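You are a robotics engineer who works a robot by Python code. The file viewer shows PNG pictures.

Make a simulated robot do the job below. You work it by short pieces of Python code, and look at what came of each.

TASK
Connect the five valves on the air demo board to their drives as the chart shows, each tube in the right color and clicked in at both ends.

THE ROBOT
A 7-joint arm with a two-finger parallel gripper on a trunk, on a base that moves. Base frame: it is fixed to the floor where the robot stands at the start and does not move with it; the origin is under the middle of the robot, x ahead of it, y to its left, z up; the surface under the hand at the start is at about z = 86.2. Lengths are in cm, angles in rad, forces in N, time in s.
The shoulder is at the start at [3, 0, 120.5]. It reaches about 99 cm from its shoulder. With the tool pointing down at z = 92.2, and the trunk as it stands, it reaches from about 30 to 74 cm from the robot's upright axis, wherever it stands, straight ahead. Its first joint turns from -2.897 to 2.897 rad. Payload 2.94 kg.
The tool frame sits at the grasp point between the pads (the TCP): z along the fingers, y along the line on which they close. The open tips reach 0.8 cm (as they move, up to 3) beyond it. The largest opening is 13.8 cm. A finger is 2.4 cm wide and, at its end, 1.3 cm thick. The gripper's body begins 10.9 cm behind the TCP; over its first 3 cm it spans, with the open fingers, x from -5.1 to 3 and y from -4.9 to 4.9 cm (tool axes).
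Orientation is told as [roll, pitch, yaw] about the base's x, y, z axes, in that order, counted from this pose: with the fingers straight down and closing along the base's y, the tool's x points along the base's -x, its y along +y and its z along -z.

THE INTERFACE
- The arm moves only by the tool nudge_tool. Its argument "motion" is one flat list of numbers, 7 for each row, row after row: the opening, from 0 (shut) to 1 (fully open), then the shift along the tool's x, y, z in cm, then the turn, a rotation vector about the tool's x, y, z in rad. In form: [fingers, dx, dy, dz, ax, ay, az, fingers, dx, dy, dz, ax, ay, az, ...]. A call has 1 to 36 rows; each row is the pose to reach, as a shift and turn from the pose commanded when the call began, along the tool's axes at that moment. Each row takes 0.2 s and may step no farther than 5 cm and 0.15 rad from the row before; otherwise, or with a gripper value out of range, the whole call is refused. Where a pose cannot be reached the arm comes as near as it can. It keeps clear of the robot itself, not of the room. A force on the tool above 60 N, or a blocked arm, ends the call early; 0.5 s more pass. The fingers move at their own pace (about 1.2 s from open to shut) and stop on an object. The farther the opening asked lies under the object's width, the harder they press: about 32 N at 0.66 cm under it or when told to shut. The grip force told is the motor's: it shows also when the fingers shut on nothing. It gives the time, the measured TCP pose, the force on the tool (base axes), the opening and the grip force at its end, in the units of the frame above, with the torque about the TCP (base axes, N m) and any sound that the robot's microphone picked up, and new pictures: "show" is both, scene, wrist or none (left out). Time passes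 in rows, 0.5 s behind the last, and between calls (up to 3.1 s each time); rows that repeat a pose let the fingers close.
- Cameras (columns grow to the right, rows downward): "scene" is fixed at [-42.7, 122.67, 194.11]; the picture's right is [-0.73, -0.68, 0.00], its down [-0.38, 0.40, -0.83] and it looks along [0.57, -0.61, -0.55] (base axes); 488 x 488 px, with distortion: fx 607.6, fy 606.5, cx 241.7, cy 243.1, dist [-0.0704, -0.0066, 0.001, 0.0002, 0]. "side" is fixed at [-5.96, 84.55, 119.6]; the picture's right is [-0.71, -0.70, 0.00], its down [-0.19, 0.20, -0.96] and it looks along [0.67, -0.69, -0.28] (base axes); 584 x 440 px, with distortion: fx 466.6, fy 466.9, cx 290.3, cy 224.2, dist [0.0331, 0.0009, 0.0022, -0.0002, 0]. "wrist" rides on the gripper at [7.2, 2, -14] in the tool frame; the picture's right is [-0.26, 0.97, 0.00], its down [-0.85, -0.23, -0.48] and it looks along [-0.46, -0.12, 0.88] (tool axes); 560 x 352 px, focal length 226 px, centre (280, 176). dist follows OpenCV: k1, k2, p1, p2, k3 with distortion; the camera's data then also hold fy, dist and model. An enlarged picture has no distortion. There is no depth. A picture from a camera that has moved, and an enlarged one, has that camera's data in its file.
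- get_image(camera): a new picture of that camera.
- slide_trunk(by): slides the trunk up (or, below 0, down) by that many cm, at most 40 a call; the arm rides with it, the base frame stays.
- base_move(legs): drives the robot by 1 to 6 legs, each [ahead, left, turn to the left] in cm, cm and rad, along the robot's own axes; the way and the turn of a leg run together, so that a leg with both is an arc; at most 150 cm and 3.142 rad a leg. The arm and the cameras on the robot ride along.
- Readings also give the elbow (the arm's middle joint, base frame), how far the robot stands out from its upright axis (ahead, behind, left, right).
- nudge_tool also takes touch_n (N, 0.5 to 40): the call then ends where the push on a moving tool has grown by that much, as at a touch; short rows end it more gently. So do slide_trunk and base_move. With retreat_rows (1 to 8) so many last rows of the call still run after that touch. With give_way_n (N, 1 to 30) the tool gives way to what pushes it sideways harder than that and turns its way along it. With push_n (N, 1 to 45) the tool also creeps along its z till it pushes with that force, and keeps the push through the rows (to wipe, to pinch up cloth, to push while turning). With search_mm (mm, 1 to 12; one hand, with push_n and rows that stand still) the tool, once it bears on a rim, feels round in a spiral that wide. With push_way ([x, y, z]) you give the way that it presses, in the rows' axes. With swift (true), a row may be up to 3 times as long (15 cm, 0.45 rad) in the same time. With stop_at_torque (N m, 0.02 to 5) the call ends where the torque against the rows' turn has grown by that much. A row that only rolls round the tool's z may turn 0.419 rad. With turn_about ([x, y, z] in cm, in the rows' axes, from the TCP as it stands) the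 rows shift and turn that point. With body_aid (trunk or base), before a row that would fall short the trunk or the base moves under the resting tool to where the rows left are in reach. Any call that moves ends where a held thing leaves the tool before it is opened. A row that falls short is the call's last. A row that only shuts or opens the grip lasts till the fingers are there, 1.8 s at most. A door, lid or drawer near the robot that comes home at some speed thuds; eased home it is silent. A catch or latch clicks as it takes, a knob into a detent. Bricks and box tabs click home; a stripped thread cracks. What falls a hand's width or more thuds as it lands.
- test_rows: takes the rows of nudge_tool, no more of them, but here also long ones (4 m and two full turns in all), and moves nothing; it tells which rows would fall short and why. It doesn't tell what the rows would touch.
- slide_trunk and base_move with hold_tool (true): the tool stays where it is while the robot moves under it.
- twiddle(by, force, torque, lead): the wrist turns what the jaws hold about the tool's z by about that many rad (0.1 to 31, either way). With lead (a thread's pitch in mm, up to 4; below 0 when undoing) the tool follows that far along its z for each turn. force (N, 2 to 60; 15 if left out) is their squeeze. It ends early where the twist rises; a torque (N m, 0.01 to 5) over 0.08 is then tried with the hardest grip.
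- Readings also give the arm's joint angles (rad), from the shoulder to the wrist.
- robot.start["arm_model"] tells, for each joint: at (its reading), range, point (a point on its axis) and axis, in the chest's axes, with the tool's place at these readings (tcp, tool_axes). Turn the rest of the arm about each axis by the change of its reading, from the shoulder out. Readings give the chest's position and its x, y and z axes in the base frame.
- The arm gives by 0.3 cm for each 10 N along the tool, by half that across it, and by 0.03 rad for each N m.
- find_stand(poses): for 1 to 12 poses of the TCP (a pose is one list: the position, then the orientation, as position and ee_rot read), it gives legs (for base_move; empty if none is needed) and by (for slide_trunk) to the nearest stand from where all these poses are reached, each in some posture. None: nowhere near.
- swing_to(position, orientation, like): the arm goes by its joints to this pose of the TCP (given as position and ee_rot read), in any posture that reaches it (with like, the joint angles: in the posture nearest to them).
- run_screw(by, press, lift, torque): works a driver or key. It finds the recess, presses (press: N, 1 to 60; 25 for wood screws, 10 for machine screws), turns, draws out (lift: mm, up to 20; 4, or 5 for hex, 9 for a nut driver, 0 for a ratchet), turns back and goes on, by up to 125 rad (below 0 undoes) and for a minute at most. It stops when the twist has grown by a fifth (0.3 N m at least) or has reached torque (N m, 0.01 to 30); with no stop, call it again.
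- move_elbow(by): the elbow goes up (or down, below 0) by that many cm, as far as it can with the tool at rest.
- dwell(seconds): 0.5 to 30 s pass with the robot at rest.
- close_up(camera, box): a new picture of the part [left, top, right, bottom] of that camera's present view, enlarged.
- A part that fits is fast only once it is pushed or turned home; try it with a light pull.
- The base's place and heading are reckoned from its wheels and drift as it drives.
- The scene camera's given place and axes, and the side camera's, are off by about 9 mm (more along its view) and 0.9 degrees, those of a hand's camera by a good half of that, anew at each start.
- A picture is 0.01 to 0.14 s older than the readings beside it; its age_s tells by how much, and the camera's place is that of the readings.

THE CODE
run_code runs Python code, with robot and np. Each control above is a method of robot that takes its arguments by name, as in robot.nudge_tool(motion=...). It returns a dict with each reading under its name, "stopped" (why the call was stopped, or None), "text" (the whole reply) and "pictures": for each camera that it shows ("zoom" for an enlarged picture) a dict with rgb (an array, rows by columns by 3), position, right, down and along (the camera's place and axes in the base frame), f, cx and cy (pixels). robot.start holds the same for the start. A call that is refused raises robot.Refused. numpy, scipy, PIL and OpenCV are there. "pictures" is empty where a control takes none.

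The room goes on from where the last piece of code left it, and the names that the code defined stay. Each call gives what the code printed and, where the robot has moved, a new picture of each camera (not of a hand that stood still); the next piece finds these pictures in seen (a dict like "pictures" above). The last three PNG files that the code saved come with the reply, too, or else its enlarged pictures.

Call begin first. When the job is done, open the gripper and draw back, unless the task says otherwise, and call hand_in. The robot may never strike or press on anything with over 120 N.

Request:
begin()

```text
The code runs in /workdir/runs/start0.
clock: 0.0
position: [42.69, -6.98, 117.33]
ee_rot: [-0.001, 0.001, 0.0]
contact_force: [0.8, -0.8, -0.5]
wrist_torque: [-0.02, 0.0, -0.01]
opening: 13.79
finger_force: 0.0
joint angles: [-0.422, 0.124, -0.644, 1.897, 0.082, 1.147, -0.251]
elbow: [10.19, 1.2, 155.6]
trunk travel left (down, up): [-42.5, 2.9]
robot x, y, heading: [-0.32, 0.17, -0.0]
stands out: [47.8, 28.3, 28.3, 28.3]
chest position: [-0.01, -0.05, 120.52]
chest axes: [[1.0, 0.0, 0.0], [0.0, 1.0, 0.0], [0.0, 0.0, 1.0]]
at 0 s; pictures: scene, wrist, side
```

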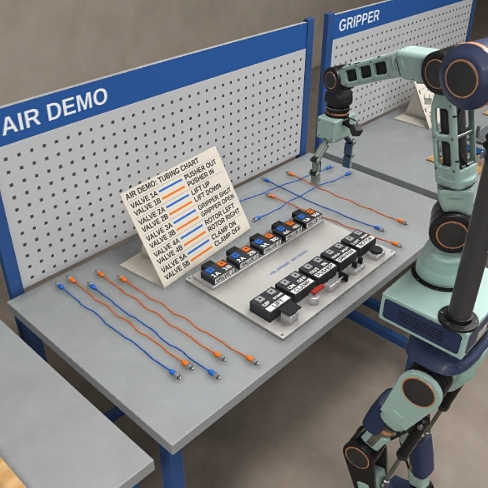

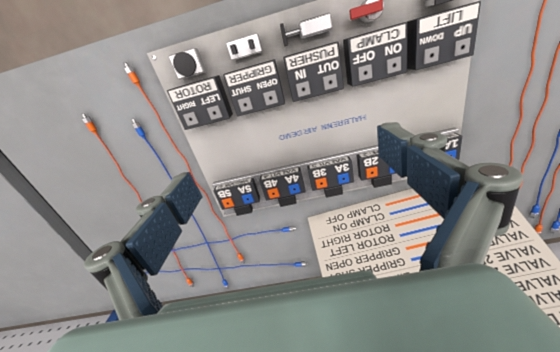

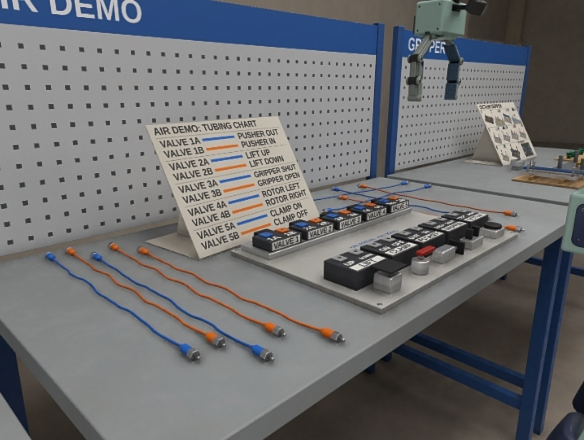

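```python
import json
print(robot.start.keys())
print(robot.start['arm_model'])
for k,v in robot.start['pictures'].items():
    print(k,{a:b for a,b in v.items() if a!='rgb'})
from PIL import Image
def save(p,name):
    Image.fromarray(p['rgb'] if isinstance(p,dict) else p).save(name)
r=robot.close_up(camera='side',box=[140,110,330,260]); save(r['pictures']['zoom'],'a.png'); print(r['text']); print({a:b for a,b in r['pictures']['zoom'].items() if a!='rgb'}, r['pictures']['zoom']['rgb'].shape)
r=robot.close_up(camera='side',box=[230,170,530,320]); save(r['pictures']['zoom'],'b.png')
r=robot.close_up(camera='side',box=[160,290,360,390]); save(r['pictures']['zoom'],'c.png')
```

```text
dict_keys(['stopped', 'text', 'clock', 'position', 'ee_rot', 'contact_force', 'wrist_torque', 'opening', 'finger_force', 'joint angles', 'elbow', 'trunk travel left (down, up)', 'robot x, y, heading', 'stands out', 'chest position', 'chest axes', 'pictures', 'arm_model'])
{'at': [-0.42254, 0.12339, -0.64438, 1.89752, 0.08133, 1.14633, -0.25168], 'range': [[-2.86234, 2.86234], [-1.46608, 2.05949], [-2.56563, 2.56563], [0.03491, 2.56563], [-2.86234, 2.86234], [-2.00713, 2.00713], [-3.00197, 3.00197]], 'point': [[3.0, 0.0, -14.0], [3.0, 0.0, 0.0], [4.21, 0.54, 10.72], [10.36, 1.06, 35.39], [21.67, -1.57, 33.89], [42.68, -6.96, 24.09], [42.68, -6.96, 17.09]], 'axis': [[0.0, 0.0, -1.0], [-0.4101, 0.912, 0.0], [0.1123, 0.0505, 0.9924], [0.2158, 0.9736, -0.0739], [0.8827, -0.2269, -0.4116], [0.249, 0.9685, 0.0001], [0.0002, 0.0, -1.0]], 'slides': [False, False, False, False, False, False, False], 'tcp': [42.69, -6.96, -3.11], 'tool_axes': [[-1.0, 0.0, -0.0002], [0.0, 1.0, 0.0], [0.0002, 0.0, -1.0]]}
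scene {'position': array([-42.7 , 122.67, 194.11]), 'right': array([-0.7301, -0.6834,  0.    ]), 'down': array([-0.3787,  0.4045, -0.8324]), 'along': array([ 0.5689, -0.6077, -0.5541]), 'f': 607.6, 'cx': 241.7, 'cy': 243.1, 'fy': 606.5, 'dist': array([-0.0704, -0.0066,  0.001 ,  0.0002,  0.    ]), 'model': 'radial', 'age_s': 0.131}
wrist {'position': array([ 35.5 ,  -4.87, 131.31]), 'right': array([2.610e-01, 9.654e-01, 7.000e-04]), 'down': array([ 0.849 , -0.2299,  0.4758]), 'along': array([ 0.4595, -0.1237, -0.8795]), 'f': 226.2, 'cx': 280.0, 'cy': 176.0, 'age_s': 0.121}
side {'position': array([ -5.96,  84.55, 119.6 ]), 'right': array([-0.7147, -0.6994,  0.    ]), 'down': array([-0.1944,  0.1987, -0.9606]), 'along': array([ 0.6718, -0.6866, -0.2779]), 'f': 466.6, 'cx': 290.3, 'cy': 224.2, 'fy': 466.9, 'dist': array([ 0.0331,  0.0009,  0.0022, -0.0002,  0.    ]), 'model': 'radial', 'age_s': 0.109}
2.96 times; it has an f, cx and cy of its own
{'position': array([ -5.96,  84.55, 119.6 ]), 'right': array([-0.7147, -0.6994,  0.    ]), 'down': array([-0.1944,  0.1987, -0.9606]), 'along': array([ 0.6718, -0.6866, -0.2779]), 'f': 1379.2, 'cx': 454.7, 'cy': 337.1, 'age_s': 0.109} (443, 584, 3)
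at 0 s; pictures: a.png, b.png, c.png
```

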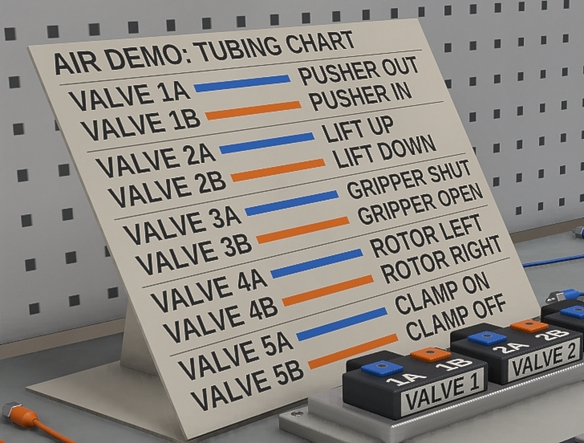

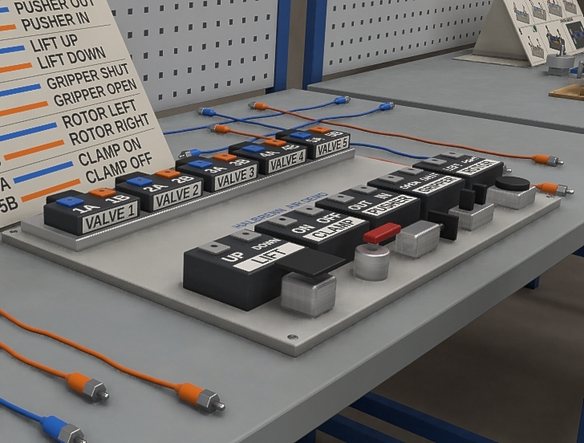

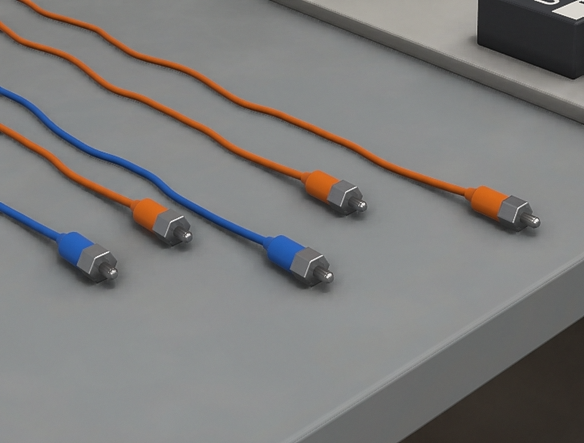

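```python
r=robot.close_up(camera='wrist',box=[140,0,480,220]); save(r['pictures']['zoom'],'a.png'); print(r['text']);print(r['pictures']['zoom']['rgb'].shape)
r=robot.close_up(camera='scene',box=[230,150,420,290]); save(r['pictures']['zoom'],'b.png')
r=robot.close_up(camera='scene',box=[40,230,280,410]); save(r['pictures']['zoom'],'c.png')
```

```text
1.60 times; it has an f, cx and cy of its own
(352, 560, 3)
at 0 s; pictures: a.png, b.png, c.png
```

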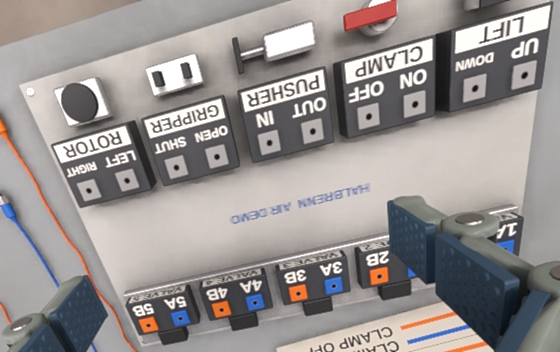

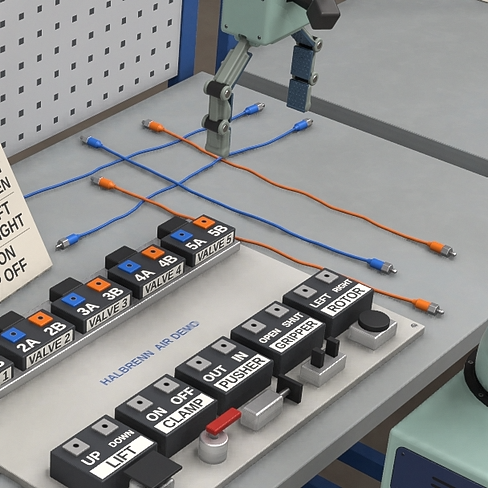

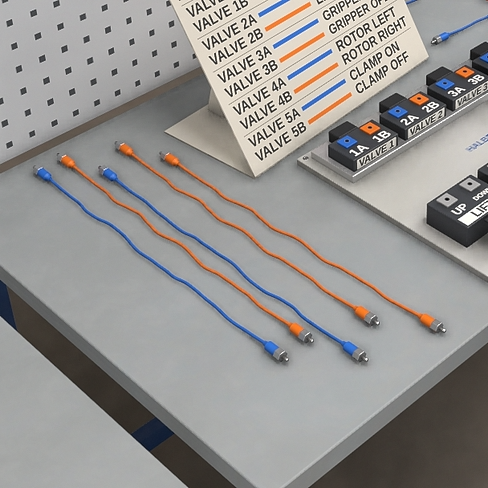

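```python
import cv2
from scipy.spatial.transform import Rotation as Rot
np.set_printoptions(precision=3,suppress=True,linewidth=150)
R0=np.diag([-1.,1,-1])
def rpy2R(e): return Rot.from_euler('xyz',e).as_matrix()@R0
def R2rpy(R): return Rot.from_matrix(R@R0).as_euler('xyz')
def ray(p,u,v):
    fy=p.get('fy',p['f'])
    x=(u-p['cx'])/p['f']; y=(v-p['cy'])/fy
    if 'dist' in p and p['dist'] is not None:
        K=np.array([[p['f'],0,p['cx']],[0,fy,p['cy']],[0,0,1]])
        x,y=cv2.undistortPoints(np.array([[[u,v]]],float),K,np.array(p['dist'],float))[0,0]
    d=np.array(p['right'])*x+np.array(p['down'])*y+np.array(p['along'])
    return np.array(p['position'],float),d/np.linalg.norm(d)
def onz(p,u,v,z):
    o,d=ray(p,u,v); return o+d*(z-o[2])/d[2]
def proj(p,X):
    X=np.atleast_2d(X)-p['position']
    c=np.stack([X@p['right'],X@p['down'],X@p['along']],1)
    fy=p.get('fy',p['f'])
    if 'dist' in p:
        K=np.array([[p['f'],0,p['cx']],[0,fy,p['cy']],[0,0,1]])
        return cv2.projectPoints(c,np.zeros(3),np.zeros(3),K,np.array(p['dist'],float))[0][:,0]
    return np.stack([p['cx']+p['f']*c[:,0]/c[:,2],p['cy']+fy*c[:,1]/c[:,2]],1)
def tri(rays):
    A=np.zeros((3,3));b=np.zeros(3)
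    for o,d in rays:
        M=np.eye(3)-np.outer(d,d);A+=M;b+=M@o
    X=np.linalg.solve(A,b)
    return X,[float(np.linalg.norm(np.cross(X-o,d))) for o,d in rays]
S=robot.start['pictures']
sc=S['scene'];sd=S['side'];wr=S['wrist']
for n,uv in dict(c1=(178,451),c2=(8,300),far=(308,160),L1n=(176,375),L1f=(58,285),L5n=(254,361),L5f=(120,277),Ro=(400,246),Ro2=(396,231),bd1=(283,340),bd2=(393,254),bd3=(188,281),chart=(165,288),chart2=(249,228)).items():
    print(n,onz(sc,*uv,86.2))
for n,uv in dict(p1=(85,118),p2=(126,66),p3=(135,121),p4=(190,282),p5=(225,284),p6=(240,258),p7=(293,229),p8=(303,264)).items():
    print(n,onz(wr,*uv,86.8))
print(tri([ray(sc,284,301),ray(sd,340,262)]))
```

```text
c1 [23.346 71.96  86.2  ]
c2 [96.604 70.934 86.2  ]
far [ 90.074 -58.433  86.2  ]
L1n [40.238 57.371 86.2  ]
L1f [92.183 57.152 86.2  ]
L5n [29.664 40.898 86.2  ]
L5f [82.031 42.243 86.2  ]
Ro [ 30.007 -29.064  86.2  ]
Ro2 [ 35.67  -36.008  86.2  ]
bd1 [29.3   30.116 86.2  ]
bd2 [ 29.264 -23.593  86.2  ]
bd3 [65.86  29.747 86.2  ]
chart [68.248 36.571 86.2  ]
chart2 [72.531 -3.977 86.2  ]
p1 [ 36.247 -44.711  86.8  ]
p2 [ 30.251 -31.67   86.8  ]
p3 [ 39.334 -35.567  86.8  ]
p4 [ 86.563 -46.583  86.8  ]
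p5 [ 90.167 -36.808  86.8  ]
p6 [ 80.89  -28.647  86.8  ]
p7 [ 74.53  -11.946  86.8  ]
p8 [ 87.831 -12.241  86.8  ]
(array([37.201, 24.76 , 91.836]), [2.675500957553392, 2.6755009575534])
at 0 s; pictures: none, as the robot has not moved
```

```python
import time
ST={'r':robot.start,'g':1.0}
def upd(r):
    if 'position' in r: ST['r']=r
    return r
def pose():
    r=ST['r']; return np.array(r['position'],float),rpy2R(r['ee_rot'])
def brief(r=None):
    r=r or ST['r']
    print('t',r.get('clock'),'pos',np.array(r['position']),'rpy',np.array(r['ee_rot']),'F',r['contact_force'],'T',r['wrist_torque'],'open',r['opening'],'ff',r['finger_force'],'stop',r['stopped'],'q',r['joint angles'], ('SOUND '+str(r['sound'])) if 'sound' in r else '')
def mkrows(wps,step=4.0,astep=0.12,g=None,start=None):
    p0,Rc=start or pose()
    rows=[];pp,Rp=p0,Rc
    for w in wps:
        p,R=np.array(w[0],float),w[1]
        gg=w[2] if len(w)>2 else (ST['g'] if g is None else g)
        rv=Rot.from_matrix(Rp.T@R).as_rotvec()
        n=max(1,int(np.ceil(np.linalg.norm(p-pp)/step-1e-6)),int(np.ceil(np.linalg.norm(rv)/astep-1e-6)))
        for i in range(1,n+1):
            pi=pp+(p-pp)*i/n; Ri=Rp@Rot.from_rotvec(rv*i/n).as_matrix()
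            rows.append((gg,pi,Ri))
        pp,Rp=p,R
    return rows
def flat(rows,p0,Rc):
    m=[]
    for gg,pi,Ri in rows:
        m+= [float(gg)]+list(map(float,Rc.T@(pi-p0)))+list(map(float,Rot.from_matrix(Rc.T@Ri).as_rotvec()))
    return m
def go(wps,step=4.0,astep=0.12,g=None,quiet=False,**kw):
    if g is not None: ST['g']=g
    rows=mkrows(wps,step,astep)
    while rows:
        p0,Rc=pose()
        k=0
        while k<min(36,len(rows)) and np.linalg.norm(Rot.from_matrix(Rc.T@rows[k][2]).as_rotvec())<2.6: k+=1
        ch,rows=rows[:k],rows[k:]
        r=upd(robot.nudge_tool(motion=flat(ch,p0,Rc),**kw))
        ST['g']=ch[-1][0]
        if r['stopped']: 
            print('STOPPED',r['text']); break
    if not quiet: brief(r)
    return r
def test(wps):
    p0,Rc=pose()
    rows=[(ST['g'],np.array(w[0],float),w[1]) for w in wps]
    r=robot.test_rows(motion=flat(rows,p0,Rc)); print(r['text']); return r
def img(cam='wrist'):
    r=robot.get_image(camera=cam); return r['pictures'][cam]
def zoom(box,cam='wrist'):
    r=robot.close_up(camera=cam,box=[int(round(b)) for b in box]); return r['pictures']['zoom']
def Rx(a): return Rot.from_euler('x',a).as_matrix()
def Ry(a): return Rot.from_euler('y',a).as_matrix()
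def Rz(a): return Rot.from_euler('z',a).as_matrix()
D=np.deg2rad
test([([46,0,108],rpy2R([0,0.3,0]))])
r=go([([46,0,108],rpy2R([0,0.3,0]))])
print(r['text'])
```

```text
every row is in reach
t 1.3 pos [ 45.96  -0.12 108.07] rpy [-0.003  0.304 -0.001] F [-0.5, 0.3, -0.4] T [-0.01, 0.04, 0.03] open 13.79 ff 0.0 stop None q [-0.393, 0.548, -0.529, 1.663, 0.237, 1.311, -0.209] 
clock: 1.3
position: [45.96, -0.12, 108.07]
ee_rot: [-0.003, 0.304, -0.001]
contact_force: [-0.5, 0.3, -0.4]
wrist_torque: [-0.01, 0.04, 0.03]
opening: 13.79
finger_force: 0.0
joint angles: [-0.393, 0.548, -0.529, 1.663, 0.237, 1.311, -0.209]
elbow: [23.18, 6.41, 149.75]
joints allow a turn about the tool's z of: [3.84, -3.142]
trunk travel left (down, up): [-42.5, 2.9]
robot x, y, heading: [-0.32, 0.17, -0.0]
stands out: [59.2, 28.3, 28.3, 28.3]
chest position: [-0.01, -0.06, 120.52]
chest axes: [[1.0, 0.0, 0.0], [0.0, 1.0, 0.0001], [0.0, -0.0001, 1.0]]
at 1 s; pictures: scene, wrist, side
```

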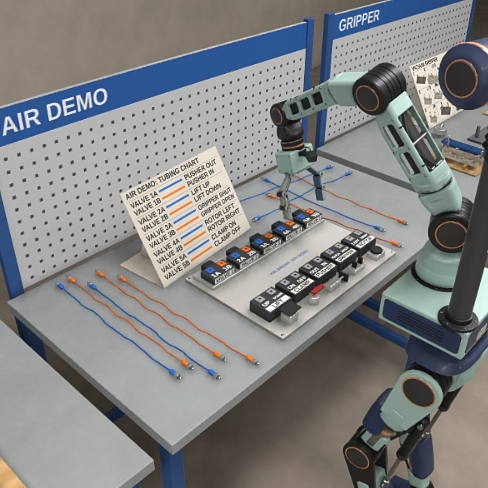

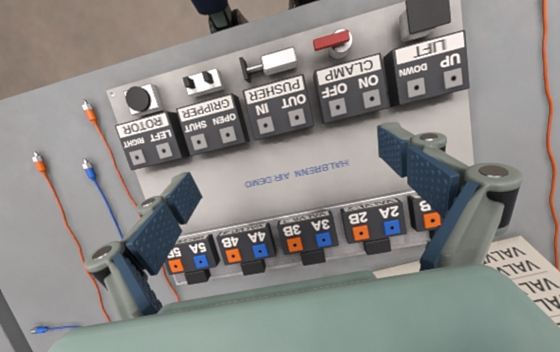

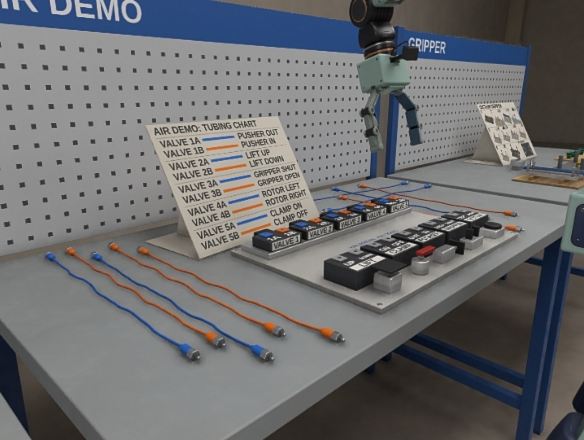

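```python
w2=seen['wrist']
names=['RIGHT','LEFT','SHUT','OPEN','IN','OUT','OFF','ON','DOWN','UP','5B','5A','4B','4A','3B','3A','2B','2A','1B','1A']
u1=[(194,118),(217,112),(246,105),(271,98),(303,90),(330,83),(365,73),(394,66),(432,55),(463,47),(228,202),(248,198),(274,193),(294,189),(322,183),(344,178),(372,171)]
u2=[(138,157),(164,150),(199,142),(228,134),(266,124),(297,116),(338,106),(371,98),(416,86),(452,77),(176,266),(201,261),(234,256),(260,251),(295,245),(323,240),(361,233),(392,228),(432,220)]
for n,a,b in zip(names,u1,u2):
    print(n,*tri([ray(wr,*a),ray(w2,*b)]))
z=zoom([250,90,343,148]); save(z,'a.png'); print({a:b for a,b in z.items() if a!='rgb'})
z=zoom([270,205,363,263]); save(z,'b.png')
z=zoom([20,135,113,193]); save(z,'c.png')
```

```text
RIGHT [ 41.191 -21.743  92.444] [0.1883205736442457, 0.18832057364425955]
LEFT [ 41.236 -17.501  92.488] [0.1506130949315497, 0.15061309493155076]
SHUT [ 41.463 -12.471  91.757] [0.06505115871163994, 0.06505115871165387]
OPEN [41.465 -8.039 91.661] [0.032579548467053854, 0.032579548467049475]
IN [41.572 -2.496 91.544] [0.07349571898175658, 0.07349571898175919]
OUT [41.631  1.934 91.877] [0.059409698998478824, 0.05940969899847455]
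OFF [41.708  7.583 91.569] [0.014404451118687165, 0.014404451118679046]
ON [41.817 11.781 92.161] [0.08508000543625246, 0.08508000543625054]
DOWN [41.816 17.509 91.917] [0.12954987686931863, 0.1295498768693139]
UP [41.896 21.79  92.063] [0.20577719070629455, 0.20577719070630823]
5B [ 59.608 -22.849  91.626] [0.17348120719102209, 0.17348120719101326]
5A [ 59.624 -18.347  91.707] [0.10421908454343563, 0.10421908454341894]
4B [ 59.882 -12.738  91.672] [0.10989297796175286, 0.10989297796175414]
4A [60.063 -8.493 91.481] [0.04496829344573414, 0.04496829344571585]
3B [59.724 -2.716 92.278] [0.09763106217234215, 0.09763106217232387]
3A [59.441  1.561 92.839] [0.15278336291153602, 0.15278336291154218]
2B [59.981  7.211 91.832] [0.2104053871739467, 0.21040538717393287]
{'position': array([ 43.36,   1.92, 123.61]), 'right': array([ 0.25 ,  0.965, -0.085]), 'down': array([ 0.952, -0.229,  0.203]), 'along': array([ 0.176, -0.131, -0.976]), 'f': 1362.2, 'cx': 180.6, 'cy': 519.2, 'age_s': 0.119}
at 1 s; pictures: a.png, b.png, c.png
```

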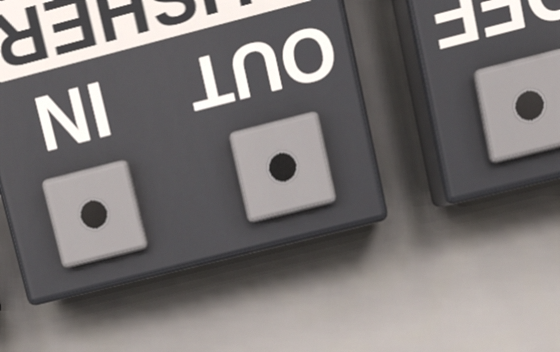

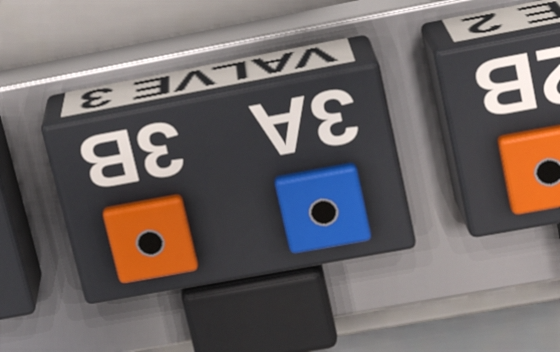

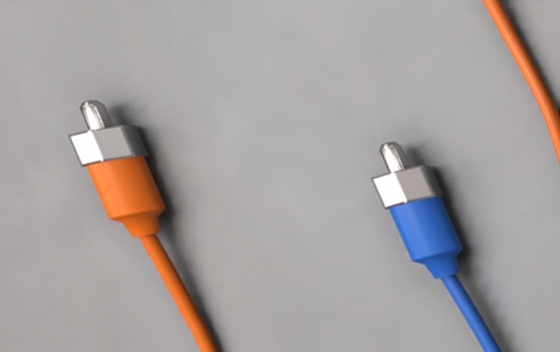

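```python
from scipy import ndimage as ndi
H={}
ys=[-22.2,-17.8,-12.4,-8.0,-2.5,1.9,7.5,11.9,17.5,21.9]
for i,n in enumerate(names[:10]): H[n]=np.array([41.3+0.06*i,ys[i],91.8])
for i,n in enumerate(names[10:]): H[n]=np.array([59.7+0.04*i,ys[i]-0.4,91.8])
CAL={'rv':np.zeros(3),'t':np.zeros(3)}
def corr(p):
    if 'dist' in p or p.get('corr'): return p
    q=dict(p); M=np.stack([p['right'],p['down'],p['along']],1)
    U,_,Vt=np.linalg.svd(M); M=U@Vt
    q['position']=np.array(p['position'])+M@CAL['t']
    M2=M@Rot.from_rotvec(CAL['rv']).as_matrix()
    q['right'],q['down'],q['along']=M2.T; q['corr']=True
    return q
def zoomat(p,X,k=6,cam='wrist'):
    u,v=proj(p,X)[0]; hh,ww=p['rgb'].shape[:2]
    w,h=ww/k,hh/k
    l=np.clip(u-w/2,0,ww-w); t=np.clip(v-h/2,0,hh-h)
    return zoom([l,t,l+w,t+h],cam)
def findhole(z,X,rad=1.0):
    zc=corr(z)
    u,v=proj(zc,X)[0]; d=(X-zc['position'])@zc['along']; s=z['f']/d
    g=z['rgb'].astype(float).max(2)
    g=cv2.GaussianBlur(g,(0,0),0.8)
    best=None
    R=int(s*(rad+0.6)); u0,v0=int(max(0,u-R)),int(max(0,v-R))
    sub=g[v0:int(v+R),u0:int(u+R)]
    if sub.size<100: return None
    for th in (95,80,110,65):
        lab,n=ndi.label(sub<th)
        for i in range(1,n+1):
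            m=lab==i; a=m.sum()
            if m[0].any() or m[-1].any() or m[:,0].any() or m[:,-1].any(): continue
            vv,uu=np.nonzero(m)
            ev=np.linalg.eigvalsh(np.cov(uu,vv)) if a>5 else [0,0]
            dmaj=4*np.sqrt(ev[1])/s
            if not(0.48<dmaj<0.85): continue
            if abs(a/(np.pi*4*np.sqrt(ev[0]*ev[1]))-1)>0.06: continue
            e=np.hypot(uu.mean()+u0-u,vv.mean()+v0-v)/s
            if e<rad and (best is None or e<best[2]): best=(uu.mean()+u0,vv.mean()+v0,e,dmaj)
        if best: return best
OBS=[]
def survey(keys=None,rad=1.0):
    p=img(); pc=corr(p); out=[]
    for n in (keys or names):
        X=H[n]
        if (X-pc['position'])@pc['along']<5: continue
        u,v=proj(pc,X)[0]
        if not(12<u<548 and 12<v<300): continue
        z=zoomat(pc,X); f=findhole(z,X,rad)
        if f:
            OBS.append((n,{k:v for k,v in z.items() if k!='rgb'},f[0],f[1],ST['r']['clock'])); out.append((n,round(f[2],2),round(f[3],2)))
    print(out)
t0=time.time(); survey(); print(time.time()-t0)
go([([52,12,106],rpy2R([0,0.3,0]))]); survey()
go([([52,-14,106],rpy2R([0,0.3,0]))]); survey()
```

```text
[('RIGHT', np.float64(0.33), np.float64(0.61)), ('LEFT', np.float64(0.3), np.float64(0.61)), ('SHUT', np.float64(0.15), np.float64(0.62)), ('OPEN', np.float64(0.15), np.float64(0.6)), ('IN', np.float64(0.16), np.float64(0.61)), ('OUT', np.float64(0.18), np.float64(0.62)), ('OFF', np.float64(0.23), np.float64(0.63)), ('ON', np.float64(0.24), np.float64(0.65)), ('DOWN', np.float64(0.3), np.float64(0.67)), ('UP', np.float64(0.32), np.float64(0.68)), ('5B', np.float64(0.26), np.float64(0.59)), ('5A', np.float64(0.23), np.float64(0.59)), ('4B', np.float64(0.14), np.float64(0.59)), ('4A', np.float64(0.16), np.float64(0.6)), ('3B', np.float64(0.22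), np.float64(0.61)), ('3A', np.float64(0.26), np.float64(0.62)), ('2B', np.float64(0.3), np.float64(0.61)), ('2A', np.float64(0.33), np.float64(0.62)), ('1B', np.float64(0.38), np.float64(0.64))]
7.517054080963135
t 2.6 pos [ 51.99  11.84 106.09] rpy [0.001 0.299 0.   ] F [-0.9, -0.2, -0.4] T [0.01, -0.03, 0.0] open 13.79 ff 0.1 stop None q [-0.494, 0.747, -0.459, 1.365, 0.339, 1.407, -0.01] 
[]
t 4.4 pos [ 51.92 -13.65 105.86] rpy [0.008 0.297 0.002] F [-0.2, 0.0, 0.5] T [-0.02, -0.01, 0.0] open 13.79 ff 0.0 stop None q [-0.08, 0.77, -0.524, 1.351, 0.262, 1.393, -0.45] 
[('OPEN', np.float64(0.68), np.float64(0.58)), ('OUT', np.float64(0.78), np.float64(0.68)), ('OFF', np.float64(0.89), np.float64(0.7)), ('5B', np.float64(0.61), np.float64(0.6)), ('5A', np.float64(0.62), np.float64(0.6)), ('4B', np.float64(0.55), np.float64(0.61)), ('4A', np.float64(0.57), np.float64(0.6)), ('3B', np.float64(0.59), np.float64(0.61)), ('3A', np.float64(0.73), np.float64(0.54))]
at 4 s; pictures: scene, wrist, side, 071_zoom.png, 072_zoom.png, 073_zoom.png
```

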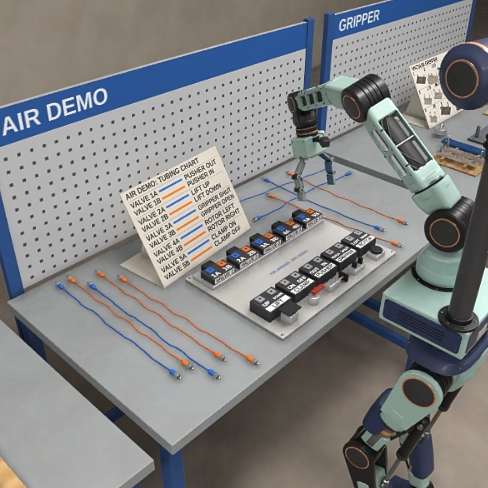

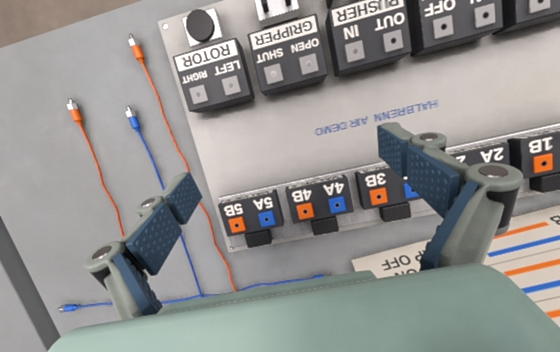

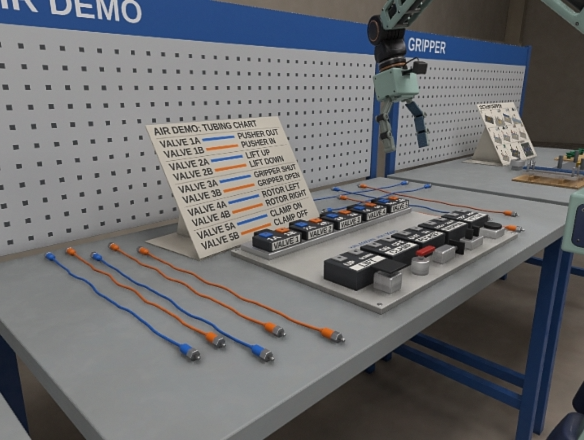

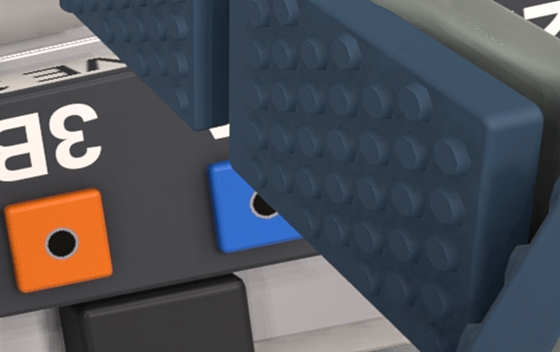

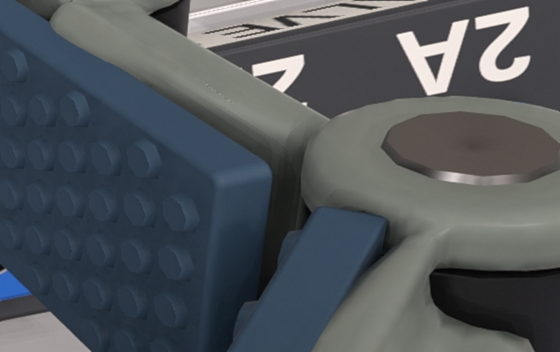

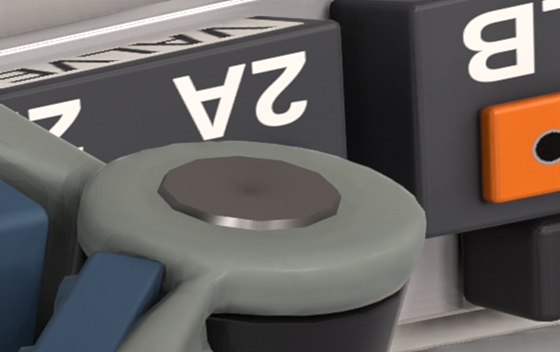

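```python
r=robot.get_image(camera='wrist'); print(r['text'], r.keys(), r['pictures']['wrist']['position'])
r=upd(robot.dwell(seconds=0.5)); print(r['text'])
r=robot.get_image(camera='wrist'); print(r['pictures']['wrist']['position'])
r=upd(robot.dwell(seconds=1)); brief()
def go(wps,step=4.0,astep=0.12,g=None,quiet=False,settle=2,**kw):
    if g is not None: ST['g']=g
    rows=mkrows(wps,step,astep)
    rows+= [rows[-1]]*settle
    p0,Rc=pose()
    while rows:
        k=0
        while k<min(36,len(rows)) and np.linalg.norm(Rot.from_matrix(Rc.T@rows[k][2]).as_rotvec())<2.6: k+=1
        ch,rows=rows[:k],rows[k:]
        r=upd(robot.nudge_tool(motion=flat(ch,p0,Rc),**kw))
        ST['g']=ch[-1][0]; p0,Rc=ch[-1][1],ch[-1][2]
        if r['stopped']: 
            print('STOPPED',r['stopped']); break
    if not quiet: brief(r)
    return r
OBS=[o for o in OBS if o[4]<2]
survey(rad=1.5)
go([([52,12,106],rpy2R([0,0.3,0]))]); survey(rad=1.5)
save(img(),'a.png')
```

```text
taken dict_keys(['stopped', 'text', 'taken', 'pictures']) [ 49.03 -11.72 121.49]
clock: 4.9
position: [51.95, -13.75, 105.94]
ee_rot: [0.002, 0.296, 0.003]
contact_force: [0.5, 0.3, 0.5]
mean force: [-0.06, -0.35, -0.4]
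wrist_torque: [0.0, 0.02, 0.04]
opening: 13.79
finger_force: 0.0
joint angles: [-0.084, 0.771, -0.524, 1.351, 0.258, 1.391, -0.447]
elbow: [30.41, 0.3, 144.4]
trunk travel left (down, up): [-42.5, 2.9]
robot x, y, heading: [-0.32, 0.17, -0.0]
stands out: [65.5, 28.3, 28.3, 28.3]
chest position: [-0.01, -0.05, 120.48]
chest axes: [[1.0, 0.0, 0.0], [0.0, 1.0, 0.0], [0.0, 0.0, 1.0]]
[ 49.17 -11.74 121.44]
t 5.9 pos [ 51.95 -13.74 105.95] rpy [0.004 0.296 0.003] F [-0.3, -0.5, -0.3] T [0.02, 0.02, -0.02] open 13.79 ff 0.0 stop None q [-0.084, 0.771, -0.524, 1.351, 0.258, 1.391, -0.447] 
[('OUT', np.float64(0.95), np.float64(0.68)), ('OFF', np.float64(1.05), np.float64(0.71)), ('5B', np.float64(0.73), np.float64(0.59)), ('5A', np.float64(0.75), np.float64(0.6)), ('4B', np.float64(0.7), np.float64(0.61)), ('4A', np.float64(0.73), np.float64(0.61)), ('3B', np.float64(0.75), np.float64(0.61)), ('3A', np.float64(0.93), np.float64(0.53))]
t 7.9 pos [ 52.27  12.05 106.01] rpy [0.002 0.296 0.003] F [0.4, 0.1, 0.1] T [-0.02, 0.01, -0.02] open 13.79 ff 0.0 stop None q [-0.478, 0.747, -0.435, 1.358, 0.328, 1.403, -0.002] 
[('ON', np.float64(1.21), np.float64(0.65)), ('UP', np.float64(1.19), np.float64(0.63)), ('5B', np.float64(1.07), np.float64(0.48)), ('5A', np.float64(1.17), np.float64(0.54)), ('4B', np.float64(1.4), np.float64(0.66)), ('3B', np.float64(1.3), np.float64(0.6)), ('3A', np.float64(1.31), np.float64(0.61)), ('2B', np.float64(1.27), np.float64(0.61)), ('2A', np.float64(1.28), np.float64(0.6)), ('1B', np.float64(1.24), np.float64(0.62)), ('1A', np.float64(1.26), np.float64(0.63))]
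at 8 s; pictures: scene, wrist, side, a.png
```

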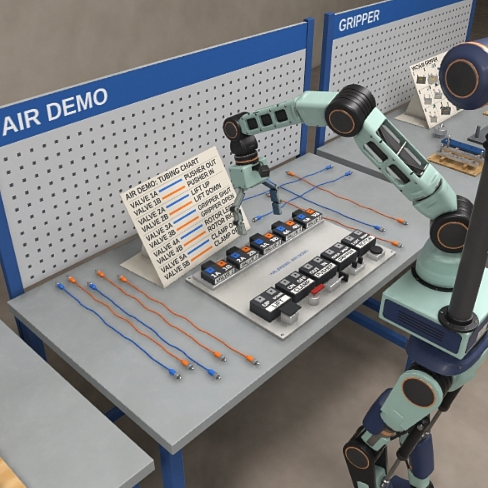

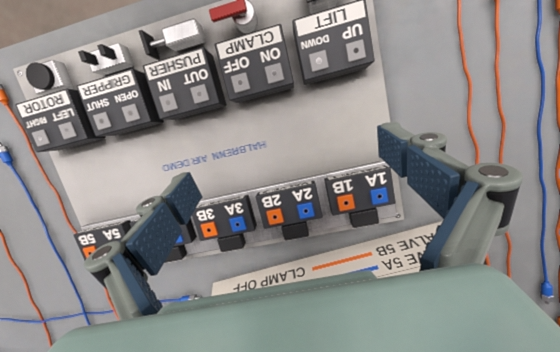

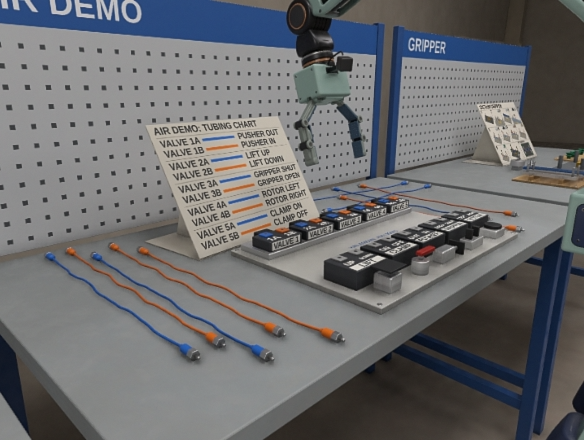

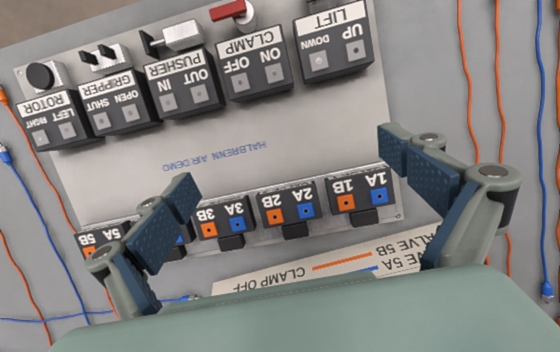

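```python
from scipy.optimize import least_squares
def bundle(fitcal=True,verbose=True):
    global H
    views=sorted(set(o[4] for o in OBS))
    def unpack(x):
        return x[:3],x[3:6],{n:x[6+3*i:9+3*i] for i,n in enumerate(names)},x[66:].reshape(-1,6)
    Ms=[]
    for o in OBS:
        p=o[1];M=np.stack([p['right'],p['down'],p['along']],1);U,_,Vt=np.linalg.svd(M);Ms.append(U@Vt)
    def res(x,raw=False):
        rv,t,HH,dv=unpack(x); Rm=Rot.from_rotvec(rv).as_matrix(); out=[]
        Rv=Rot.from_rotvec(dv[:,:3]).as_matrix()
        for o,M in zip(OBS,Ms):
            n,p,u,v,c=o; j=views.index(c)
            Mc=Rv[j]@M@Rm; pos=p['position']+M@t+dv[j,3:]
            X=Mc.T@(HH[n]-pos)
            out+=[(X[0]-X[2]*(u-p['cx'])/p['f'])/0.02,(X[1]-X[2]*(v-p['cy'])/p['f'])/0.02]
        if raw: return np.array(out)*0.02
        out+=list(rv/0.01)+list(t/0.5)+list((dv[:,:3]/0.002).ravel())+list((dv[:,3:]/0.04).ravel())
        zm=np.mean([HH[n][2] for n in names[:10]]); zm2=np.mean([HH[n][2] for n in names[10:]])
        for i,n in enumerate(names): out+=[(HH[n][2]-(zm if i<10 else zm2))/0.01]+list((HH[n]-H[n])/5)
        return np.array(out)
    x0=np.concatenate([CAL['rv'],CAL['t']]+[H[n] for n in names]+[np.zeros(6*len(views))])
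    s=least_squares(res,x0,loss='soft_l1',f_scale=2)
    rv,t,HH,dv=unpack(s.x); CAL['rv'],CAL['t']=rv.copy(),t.copy(); H={k:v.copy() for k,v in HH.items()}
    rr=res(s.x,True).reshape(-1,2)
    if verbose:
        print('cal',rv,t,'rms',np.sqrt((rr**2).mean()),'med',np.median(abs(rr)))
        print(dv)
        for n in names: print(n,H[n],sum(o[0]==n for o in OBS))
    return rr
rr=bundle()
print([(o[0],o[4],r) for o,r in zip(OBS,rr) if abs(r).max()>0.06])
```

```text
cal [ 0.006  0.007 -0.009] [-0.062  0.012 -0.399] rms 0.3681648632965041 med 0.00927654090663449
[[ 0.002 -0.001  0.     0.022  0.083 -0.022]
 [ 0.001 -0.001 -0.002 -0.002  0.01  -0.048]
 [-0.002  0.002  0.002 -0.02  -0.127  0.108]]
RIGHT [ 41.273 -23.311  90.605] 1
LEFT [ 41.305 -18.694  90.605] 1
SHUT [ 41.356 -12.881  90.605] 1
OPEN [41.397 -8.245 90.605] 1
IN [41.442 -2.416 90.605] 1
OUT [41.469  2.228 90.605] 2
OFF [41.51   8.094 90.607] 2
ON [41.589 12.759 90.603] 2
DOWN [41.614 18.619 90.605] 1
UP [41.663 23.3   90.604] 2
5B [ 60.603 -23.599  90.307] 3
5A [ 60.664 -18.993  90.32 ] 3
4B [ 60.678 -13.132  90.32 ] 3
4A [60.762 -8.45  90.314] 2
3B [60.839 -2.56  90.312] 3
3A [60.91   2.069 90.305] 3
2B [60.949  7.963 90.312] 2
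2A [60.994 12.643 90.313] 2
1B [61.046 18.53  90.315] 2
1A [61.074 23.21  90.313] 1
[('5B', 7.9, array([-0.129,  0.015])), ('5A', 7.9, array([ 2.061, -0.569])), ('4B', 7.9, array([2.044, 1.231]))]
at 8 s; pictures: none, as the robot has not moved
```

```python
OBS=[o for o,r in zip(OBS,rr) if abs(r).max()<0.06]
def survey(keys=None,rad=0.5):
    p=img(); pc=corr(p); out=[]
    for n in (keys or names):
        X=H[n]
        if (X-pc['position'])@pc['along']<5: continue
        u,v=proj(pc,X)[0]
        if not(12<u<548 and 12<v<270): continue
        d=X-pc['position']
        if n in names[:10] and -d[2]/np.linalg.norm(d)<0.85: continue
        z=zoomat(pc,X); f=findhole(z,X,rad)
        if f:
            OBS.append((n,{k:v for k,v in z.items() if k!='rgb'},f[0],f[1],ST['r']['clock'])); out.append((n,round(float(f[2]),2)))
    print(out)
for p,e in [([47,15,100],[0,0.1,0]),([47,8,102],[0,0.1,1.2]),([55,12,102],[0,-0.1,1.57]),([50,-12,102],[0,0.1,0.5]),([47,-17,101],[0,0.1,-0.7]),([52,-10,102],[0,0.0,-1.57]),([58,5,100],[0,-0.3,0])]:
    go([(p,rpy2R(e))]); survey()
rr=bundle()
print([(o[0],o[4],r) for o,r in zip(OBS,rr) if abs(r).max()>0.05])
save(img(),'a.png')
```

```text
t 9.2 pos [46.9  15.06 99.95] rpy [-0.006  0.101 -0.001] F [-0.1, 0.3, 0.8] T [0.04, 0.01, 0.02] open 13.79 ff 0.0 stop None q [-0.661, 0.597, -0.452, 1.801, 0.342, 0.923, 0.044] 
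[('OUT', 0.42), ('OFF', 0.33), ('ON', 0.29), ('DOWN', 0.24), ('UP', 0.22), ('3B', 0.38), ('3A', 0.38), ('2B', 0.32), ('2A', 0.29), ('1B', 0.26), ('1A', 0.25)]
t 11.8 pos [ 46.93   7.87 101.83] rpy [0.    0.093 1.199] F [0.2, 0.0, 0.3] T [0.0, -0.01, 0.0] open 13.79 ff 0.0 stop None q [-0.431, 0.468, -0.253, 1.899, 0.045, 0.841, -1.026] 
[]
t 13.2 pos [ 55.02  12.01 102.13] rpy [ 0.009 -0.101  1.571] F [0.2, -0.3, -0.2] T [0.05, -0.03, 0.01] open 13.79 ff 0.1 stop None q [-0.236, 0.609, -0.082, 1.628, 0.188, 0.902, -1.52] 
[]
t 15.8 pos [ 49.81 -12.03 102.05] rpy [-0.006  0.098  0.494] F [0.5, -0.2, 0.0] T [-0.01, 0.02, -0.01] open 13.79 ff 0.0 stop None q [-0.129, 0.588, -0.45, 1.742, 0.215, 0.937, -0.888] 
[]
t 18.3 pos [ 47.09 -16.88 100.97] rpy [-0.004  0.1   -0.699] F [0.1, -0.6, 0.2] T [-0.02, -0.01, -0.01] open 13.79 ff 0.0 stop None q [-0.12, 0.656, -0.675, 1.766, 0.496, 1.002, -0.07] 
[('SHUT', 0.48), ('OPEN', 0.45)]
t 20.4 pos [ 51.99 -10.09 102.01] rpy [ 0.004  0.002 -1.573] F [-1.0, 0.7, -0.9] T [0.0, -0.04, 0.0] open 13.79 ff 0.1 stop None q [-0.435, 0.719, -0.883, 1.756, 0.66, 0.988, 0.866] 
[]
t 23.8 pos [58.02  5.04 99.96] rpy [-0.003 -0.297  0.006] F [-0.4, 0.0, 0.3] T [-0.02, -0.01, -0.01] open 13.79 ff 0.0 stop None q [-0.452, 0.576, -0.435, 1.873, 0.44, 0.475, -0.255] 
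[('4B', 0.44), ('4A', 0.34), ('3B', 0.23), ('3A', 0.22), ('2B', 0.14), ('2A', 0.12), ('1B', 0.1), ('1A', 0.09)]
cal [-0.002  0.003 -0.01 ] [-0.152  0.399 -0.188] rms 0.010570094773315039 med 0.003526658377179359
[[ 0.004 -0.     0.001  0.014  0.074 -0.023]
 [-0.    -0.002 -0.001  0.011 -0.006 -0.018]
 [-0.     0.001  0.    -0.035  0.002  0.135]
 [-0.001  0.    -0.001  0.022 -0.022 -0.011]
 [-0.001  0.001 -0.    -0.009 -0.017 -0.003]
 [-0.     0.001  0.    -0.005 -0.013 -0.014]]
RIGHT [ 41.87  -24.007  90.041] 1
LEFT [ 41.896 -19.312  90.041] 1
SHUT [ 41.942 -13.408  90.041] 2
OPEN [41.971 -8.692 90.042] 2
IN [42.009 -2.788 90.041] 1
OUT [42.031  1.933 90.041] 3
OFF [42.071  7.852 90.041] 3
ON [42.108 12.571 90.041] 3
DOWN [42.147 18.497 90.041] 2
UP [42.183 23.226 90.041] 3
5B [ 61.415 -24.168  90.019] 2
5A [ 61.45  -19.458  90.02 ] 2
4B [ 61.492 -13.543  90.021] 3
4A [61.526 -8.827 90.021] 3
3B [61.572 -2.909 90.024] 5
3A [61.63   1.783 90.011] 5
2B [61.662  7.72  90.02 ] 4
2A [61.7   12.439 90.02 ] 4
1B [61.744 18.368 90.02 ] 4
1A [61.786 23.094 90.02 ] 3
[('3A', 5.9, array([ 0.071, -0.06 ]))]
at 24 s; pictures: scene, wrist, side, a.png
```

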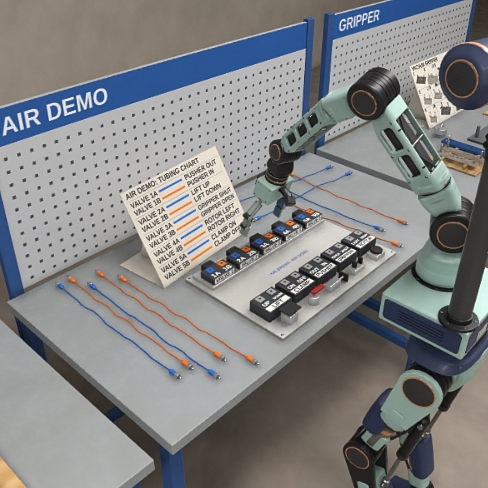

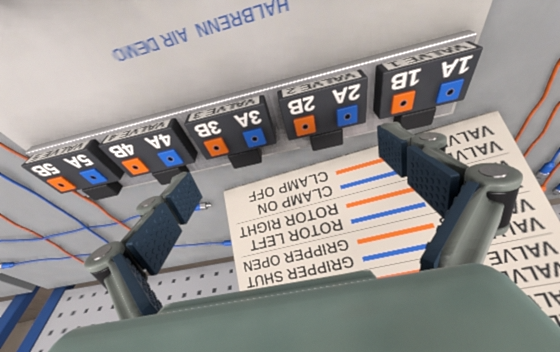

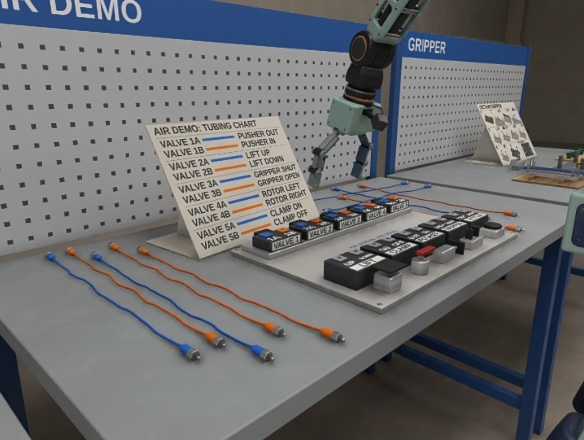

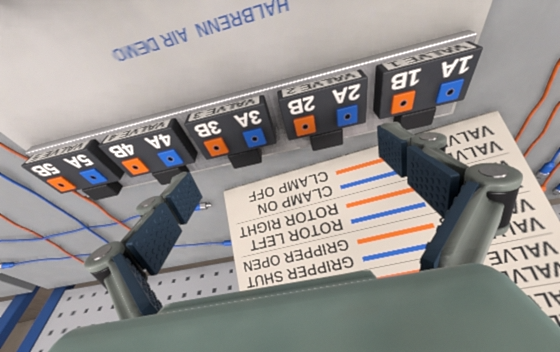

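```python
OBS=[o for o,r in zip(OBS,rr) if abs(r).max()<0.05]
for p,e in [([55,12,102],[0,-0.1,1.57]),([47,8,102],[0,0.1,1.2]),([50,-12,102],[0,0.1,0.5]),([47,-17,101],[0,0.1,-0.7]),([52,-10,102],[0,0.0,-1.57]),([52,8,102],[0,0.0,-1.57]),([47,-18,100],[0,0.1,0])]:
    go([(p,rpy2R(e))],quiet=True); survey(rad=1.0)
rr=bundle()
print([(o[0],o[4],r) for o,r in zip(OBS,rr) if abs(r).max()>0.05])
save(img(),'a.png')
```

```text
[('ON', 0.13), ('3A', 0.15), ('2B', 0.13), ('2A', 0.12), ('1B', 0.1), ('1A', 0.09)]
[('IN', 0.15), ('OUT', 0.14), ('OFF', 0.16), ('ON', 0.17), ('DOWN', 0.17), ('4B', 0.16), ('4A', 0.16), ('3B', 0.16), ('3A', 0.19), ('2A', 0.17), ('1B', 0.17), ('1A', 0.18)]
[('RIGHT', 0.07), ('LEFT', 0.08), ('SHUT', 0.1), ('OPEN', 0.1), ('IN', 0.1), ('OUT', 0.09), ('5A', 0.09), ('4B', 0.09), ('4A', 0.09), ('3B', 0.1), ('3A', 0.13), ('2B', 0.11), ('1A', 0.23)]
[('RIGHT', 0.14), ('LEFT', 0.13), ('SHUT', 0.15), ('OPEN', 0.14), ('5B', 0.1), ('5A', 0.1), ('4B', 0.1), ('3B', 0.11), ('3A', 0.16)]
[('5B', 0.13), ('5A', 0.14), ('4B', 0.17), ('4A', 0.19), ('3B', 0.21)]
[('5A', 0.24), ('4B', 0.23), ('4A', 0.22), ('3B', 0.21), ('3A', 0.2), ('2B', 0.23), ('2A', 0.25)]
[('RIGHT', 0.15), ('LEFT', 0.16), ('SHUT', 0.2), ('OPEN', 0.22), ('IN', 0.27), ('5B', 0.08), ('5A', 0.11), ('4B', 0.14), ('4A', 0.17), ('3B', 0.21), ('2B', 0.42)]
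cal [-0.001 -0.    -0.007] [-0.196  0.361 -0.226] rms 0.007002255066194931 med 0.0031532308361814643
[[ 0.005 -0.     0.001  0.005  0.13  -0.039]
 [ 0.001 -0.    -0.002  0.013  0.001 -0.002]
 [-0.     0.001  0.    -0.028  0.008  0.089]
 [-0.001 -0.    -0.     0.067 -0.028 -0.038]
 [-0.001  0.001 -0.    -0.021 -0.018 -0.003]
 [-0.002  0.     0.001 -0.017 -0.021  0.018]
 [ 0.     0.     0.003 -0.001  0.025 -0.009]
 [-0.001  0.001 -0.001 -0.009 -0.043 -0.027]
 [ 0.001  0.    -0.001 -0.049 -0.022  0.032]
 [-0.002 -0.002  0.     0.02  -0.036  0.012]
 [-0.001  0.     0.001 -0.011  0.021  0.035]
 [ 0.001 -0.    -0.001  0.001  0.017  0.004]
 [-0.003  0.001 -0.001  0.042  0.019 -0.057]]
RIGHT [ 41.673 -24.016  90.134] 4
LEFT [ 41.728 -19.311  90.135] 4
SHUT [ 41.804 -13.404  90.135] 5
OPEN [41.853 -8.702 90.135] 5
IN [41.92  -2.808 90.134] 4
OUT [41.965  1.901 90.134] 5
OFF [42.025  7.807 90.133] 4
ON [42.072 12.512 90.134] 5
DOWN [42.134 18.417 90.134] 3
UP [42.187 23.123 90.134] 3
5B [ 61.216 -24.259  90.094] 5
5A [ 61.268 -19.55   90.093] 7
4B [ 61.331 -13.639  90.097] 9
4A [61.383 -8.932 90.095] 8
3B [61.446 -3.022 90.093] 11
3A [61.495  1.688 90.093] 9
2B [61.554  7.601 90.099] 8
2A [61.604 12.306 90.095] 7
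1B [61.665 18.217 90.095] 6
1A [61.708 22.927 90.097] 6
[('1A', 30.4, array([-0.028,  0.057]))]
at 40 s; pictures: scene, wrist, side, a.png
```

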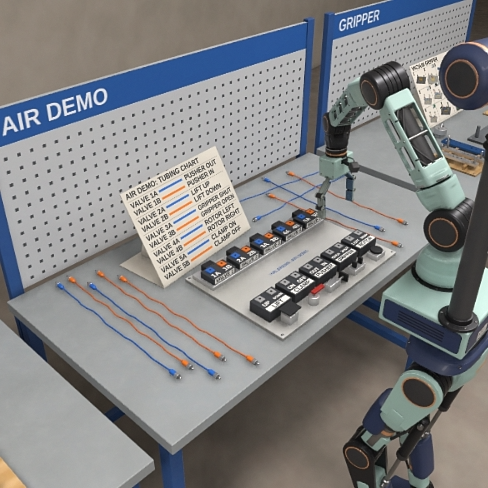

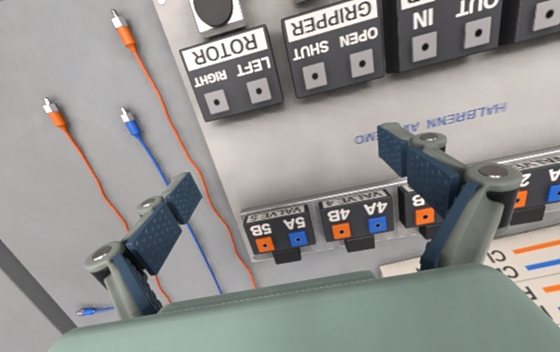

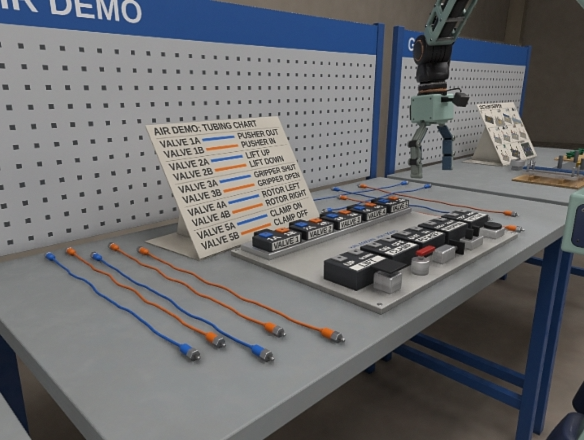

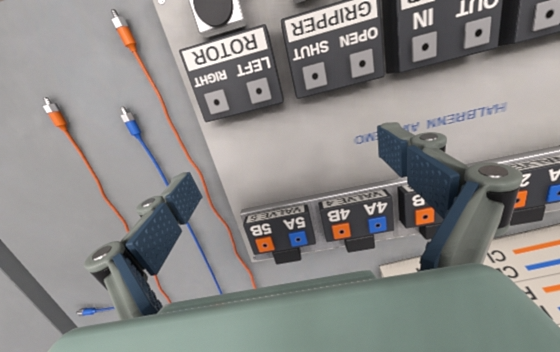

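```python
go([([36,40,100],rpy2R([0,0,0.8]))],g=0.13,settle=7)
p,R=pose()
s=img('side'); print(proj(s,p))
z=zoomat(s,p+[0,0,6],2.5,'side'); save(z,'a.png')
from PIL import ImageDraw
def mark(z,pts,col=(255,0,0),r=2,im=None):
    im=im or Image.fromarray(z['rgb']); d=ImageDraw.Draw(im)
    for u,v in proj(corr(z),np.array(pts)): d.ellipse([u-r,v-r,u+r,v+r],outline=col)
    return im
w=img(); z=zoomat(corr(w),p,3)
mark(z,[p+R@[x,y,zz] for x in (1.2,) for y in (-0.9,0.9) for zz in (-1,0,1,2,3)]).save('b.png')
z=zoomat(s,p,6,'side'); save(z,'c.png')
```

```text
t 44.8 pos [ 35.98  39.84 100.07] rpy [ 0.003 -0.003  0.797] F [0.0, 0.4, -0.3] T [0.0, 0.0, 0.06] open 1.76 ff 0.0 stop None q [-1.009, 0.618, -0.178, 1.695, 0.143, 0.84, -0.03] 
[[299.703 236.718]]
at 45 s; pictures: scene, wrist, side, a.png, b.png, c.png
```

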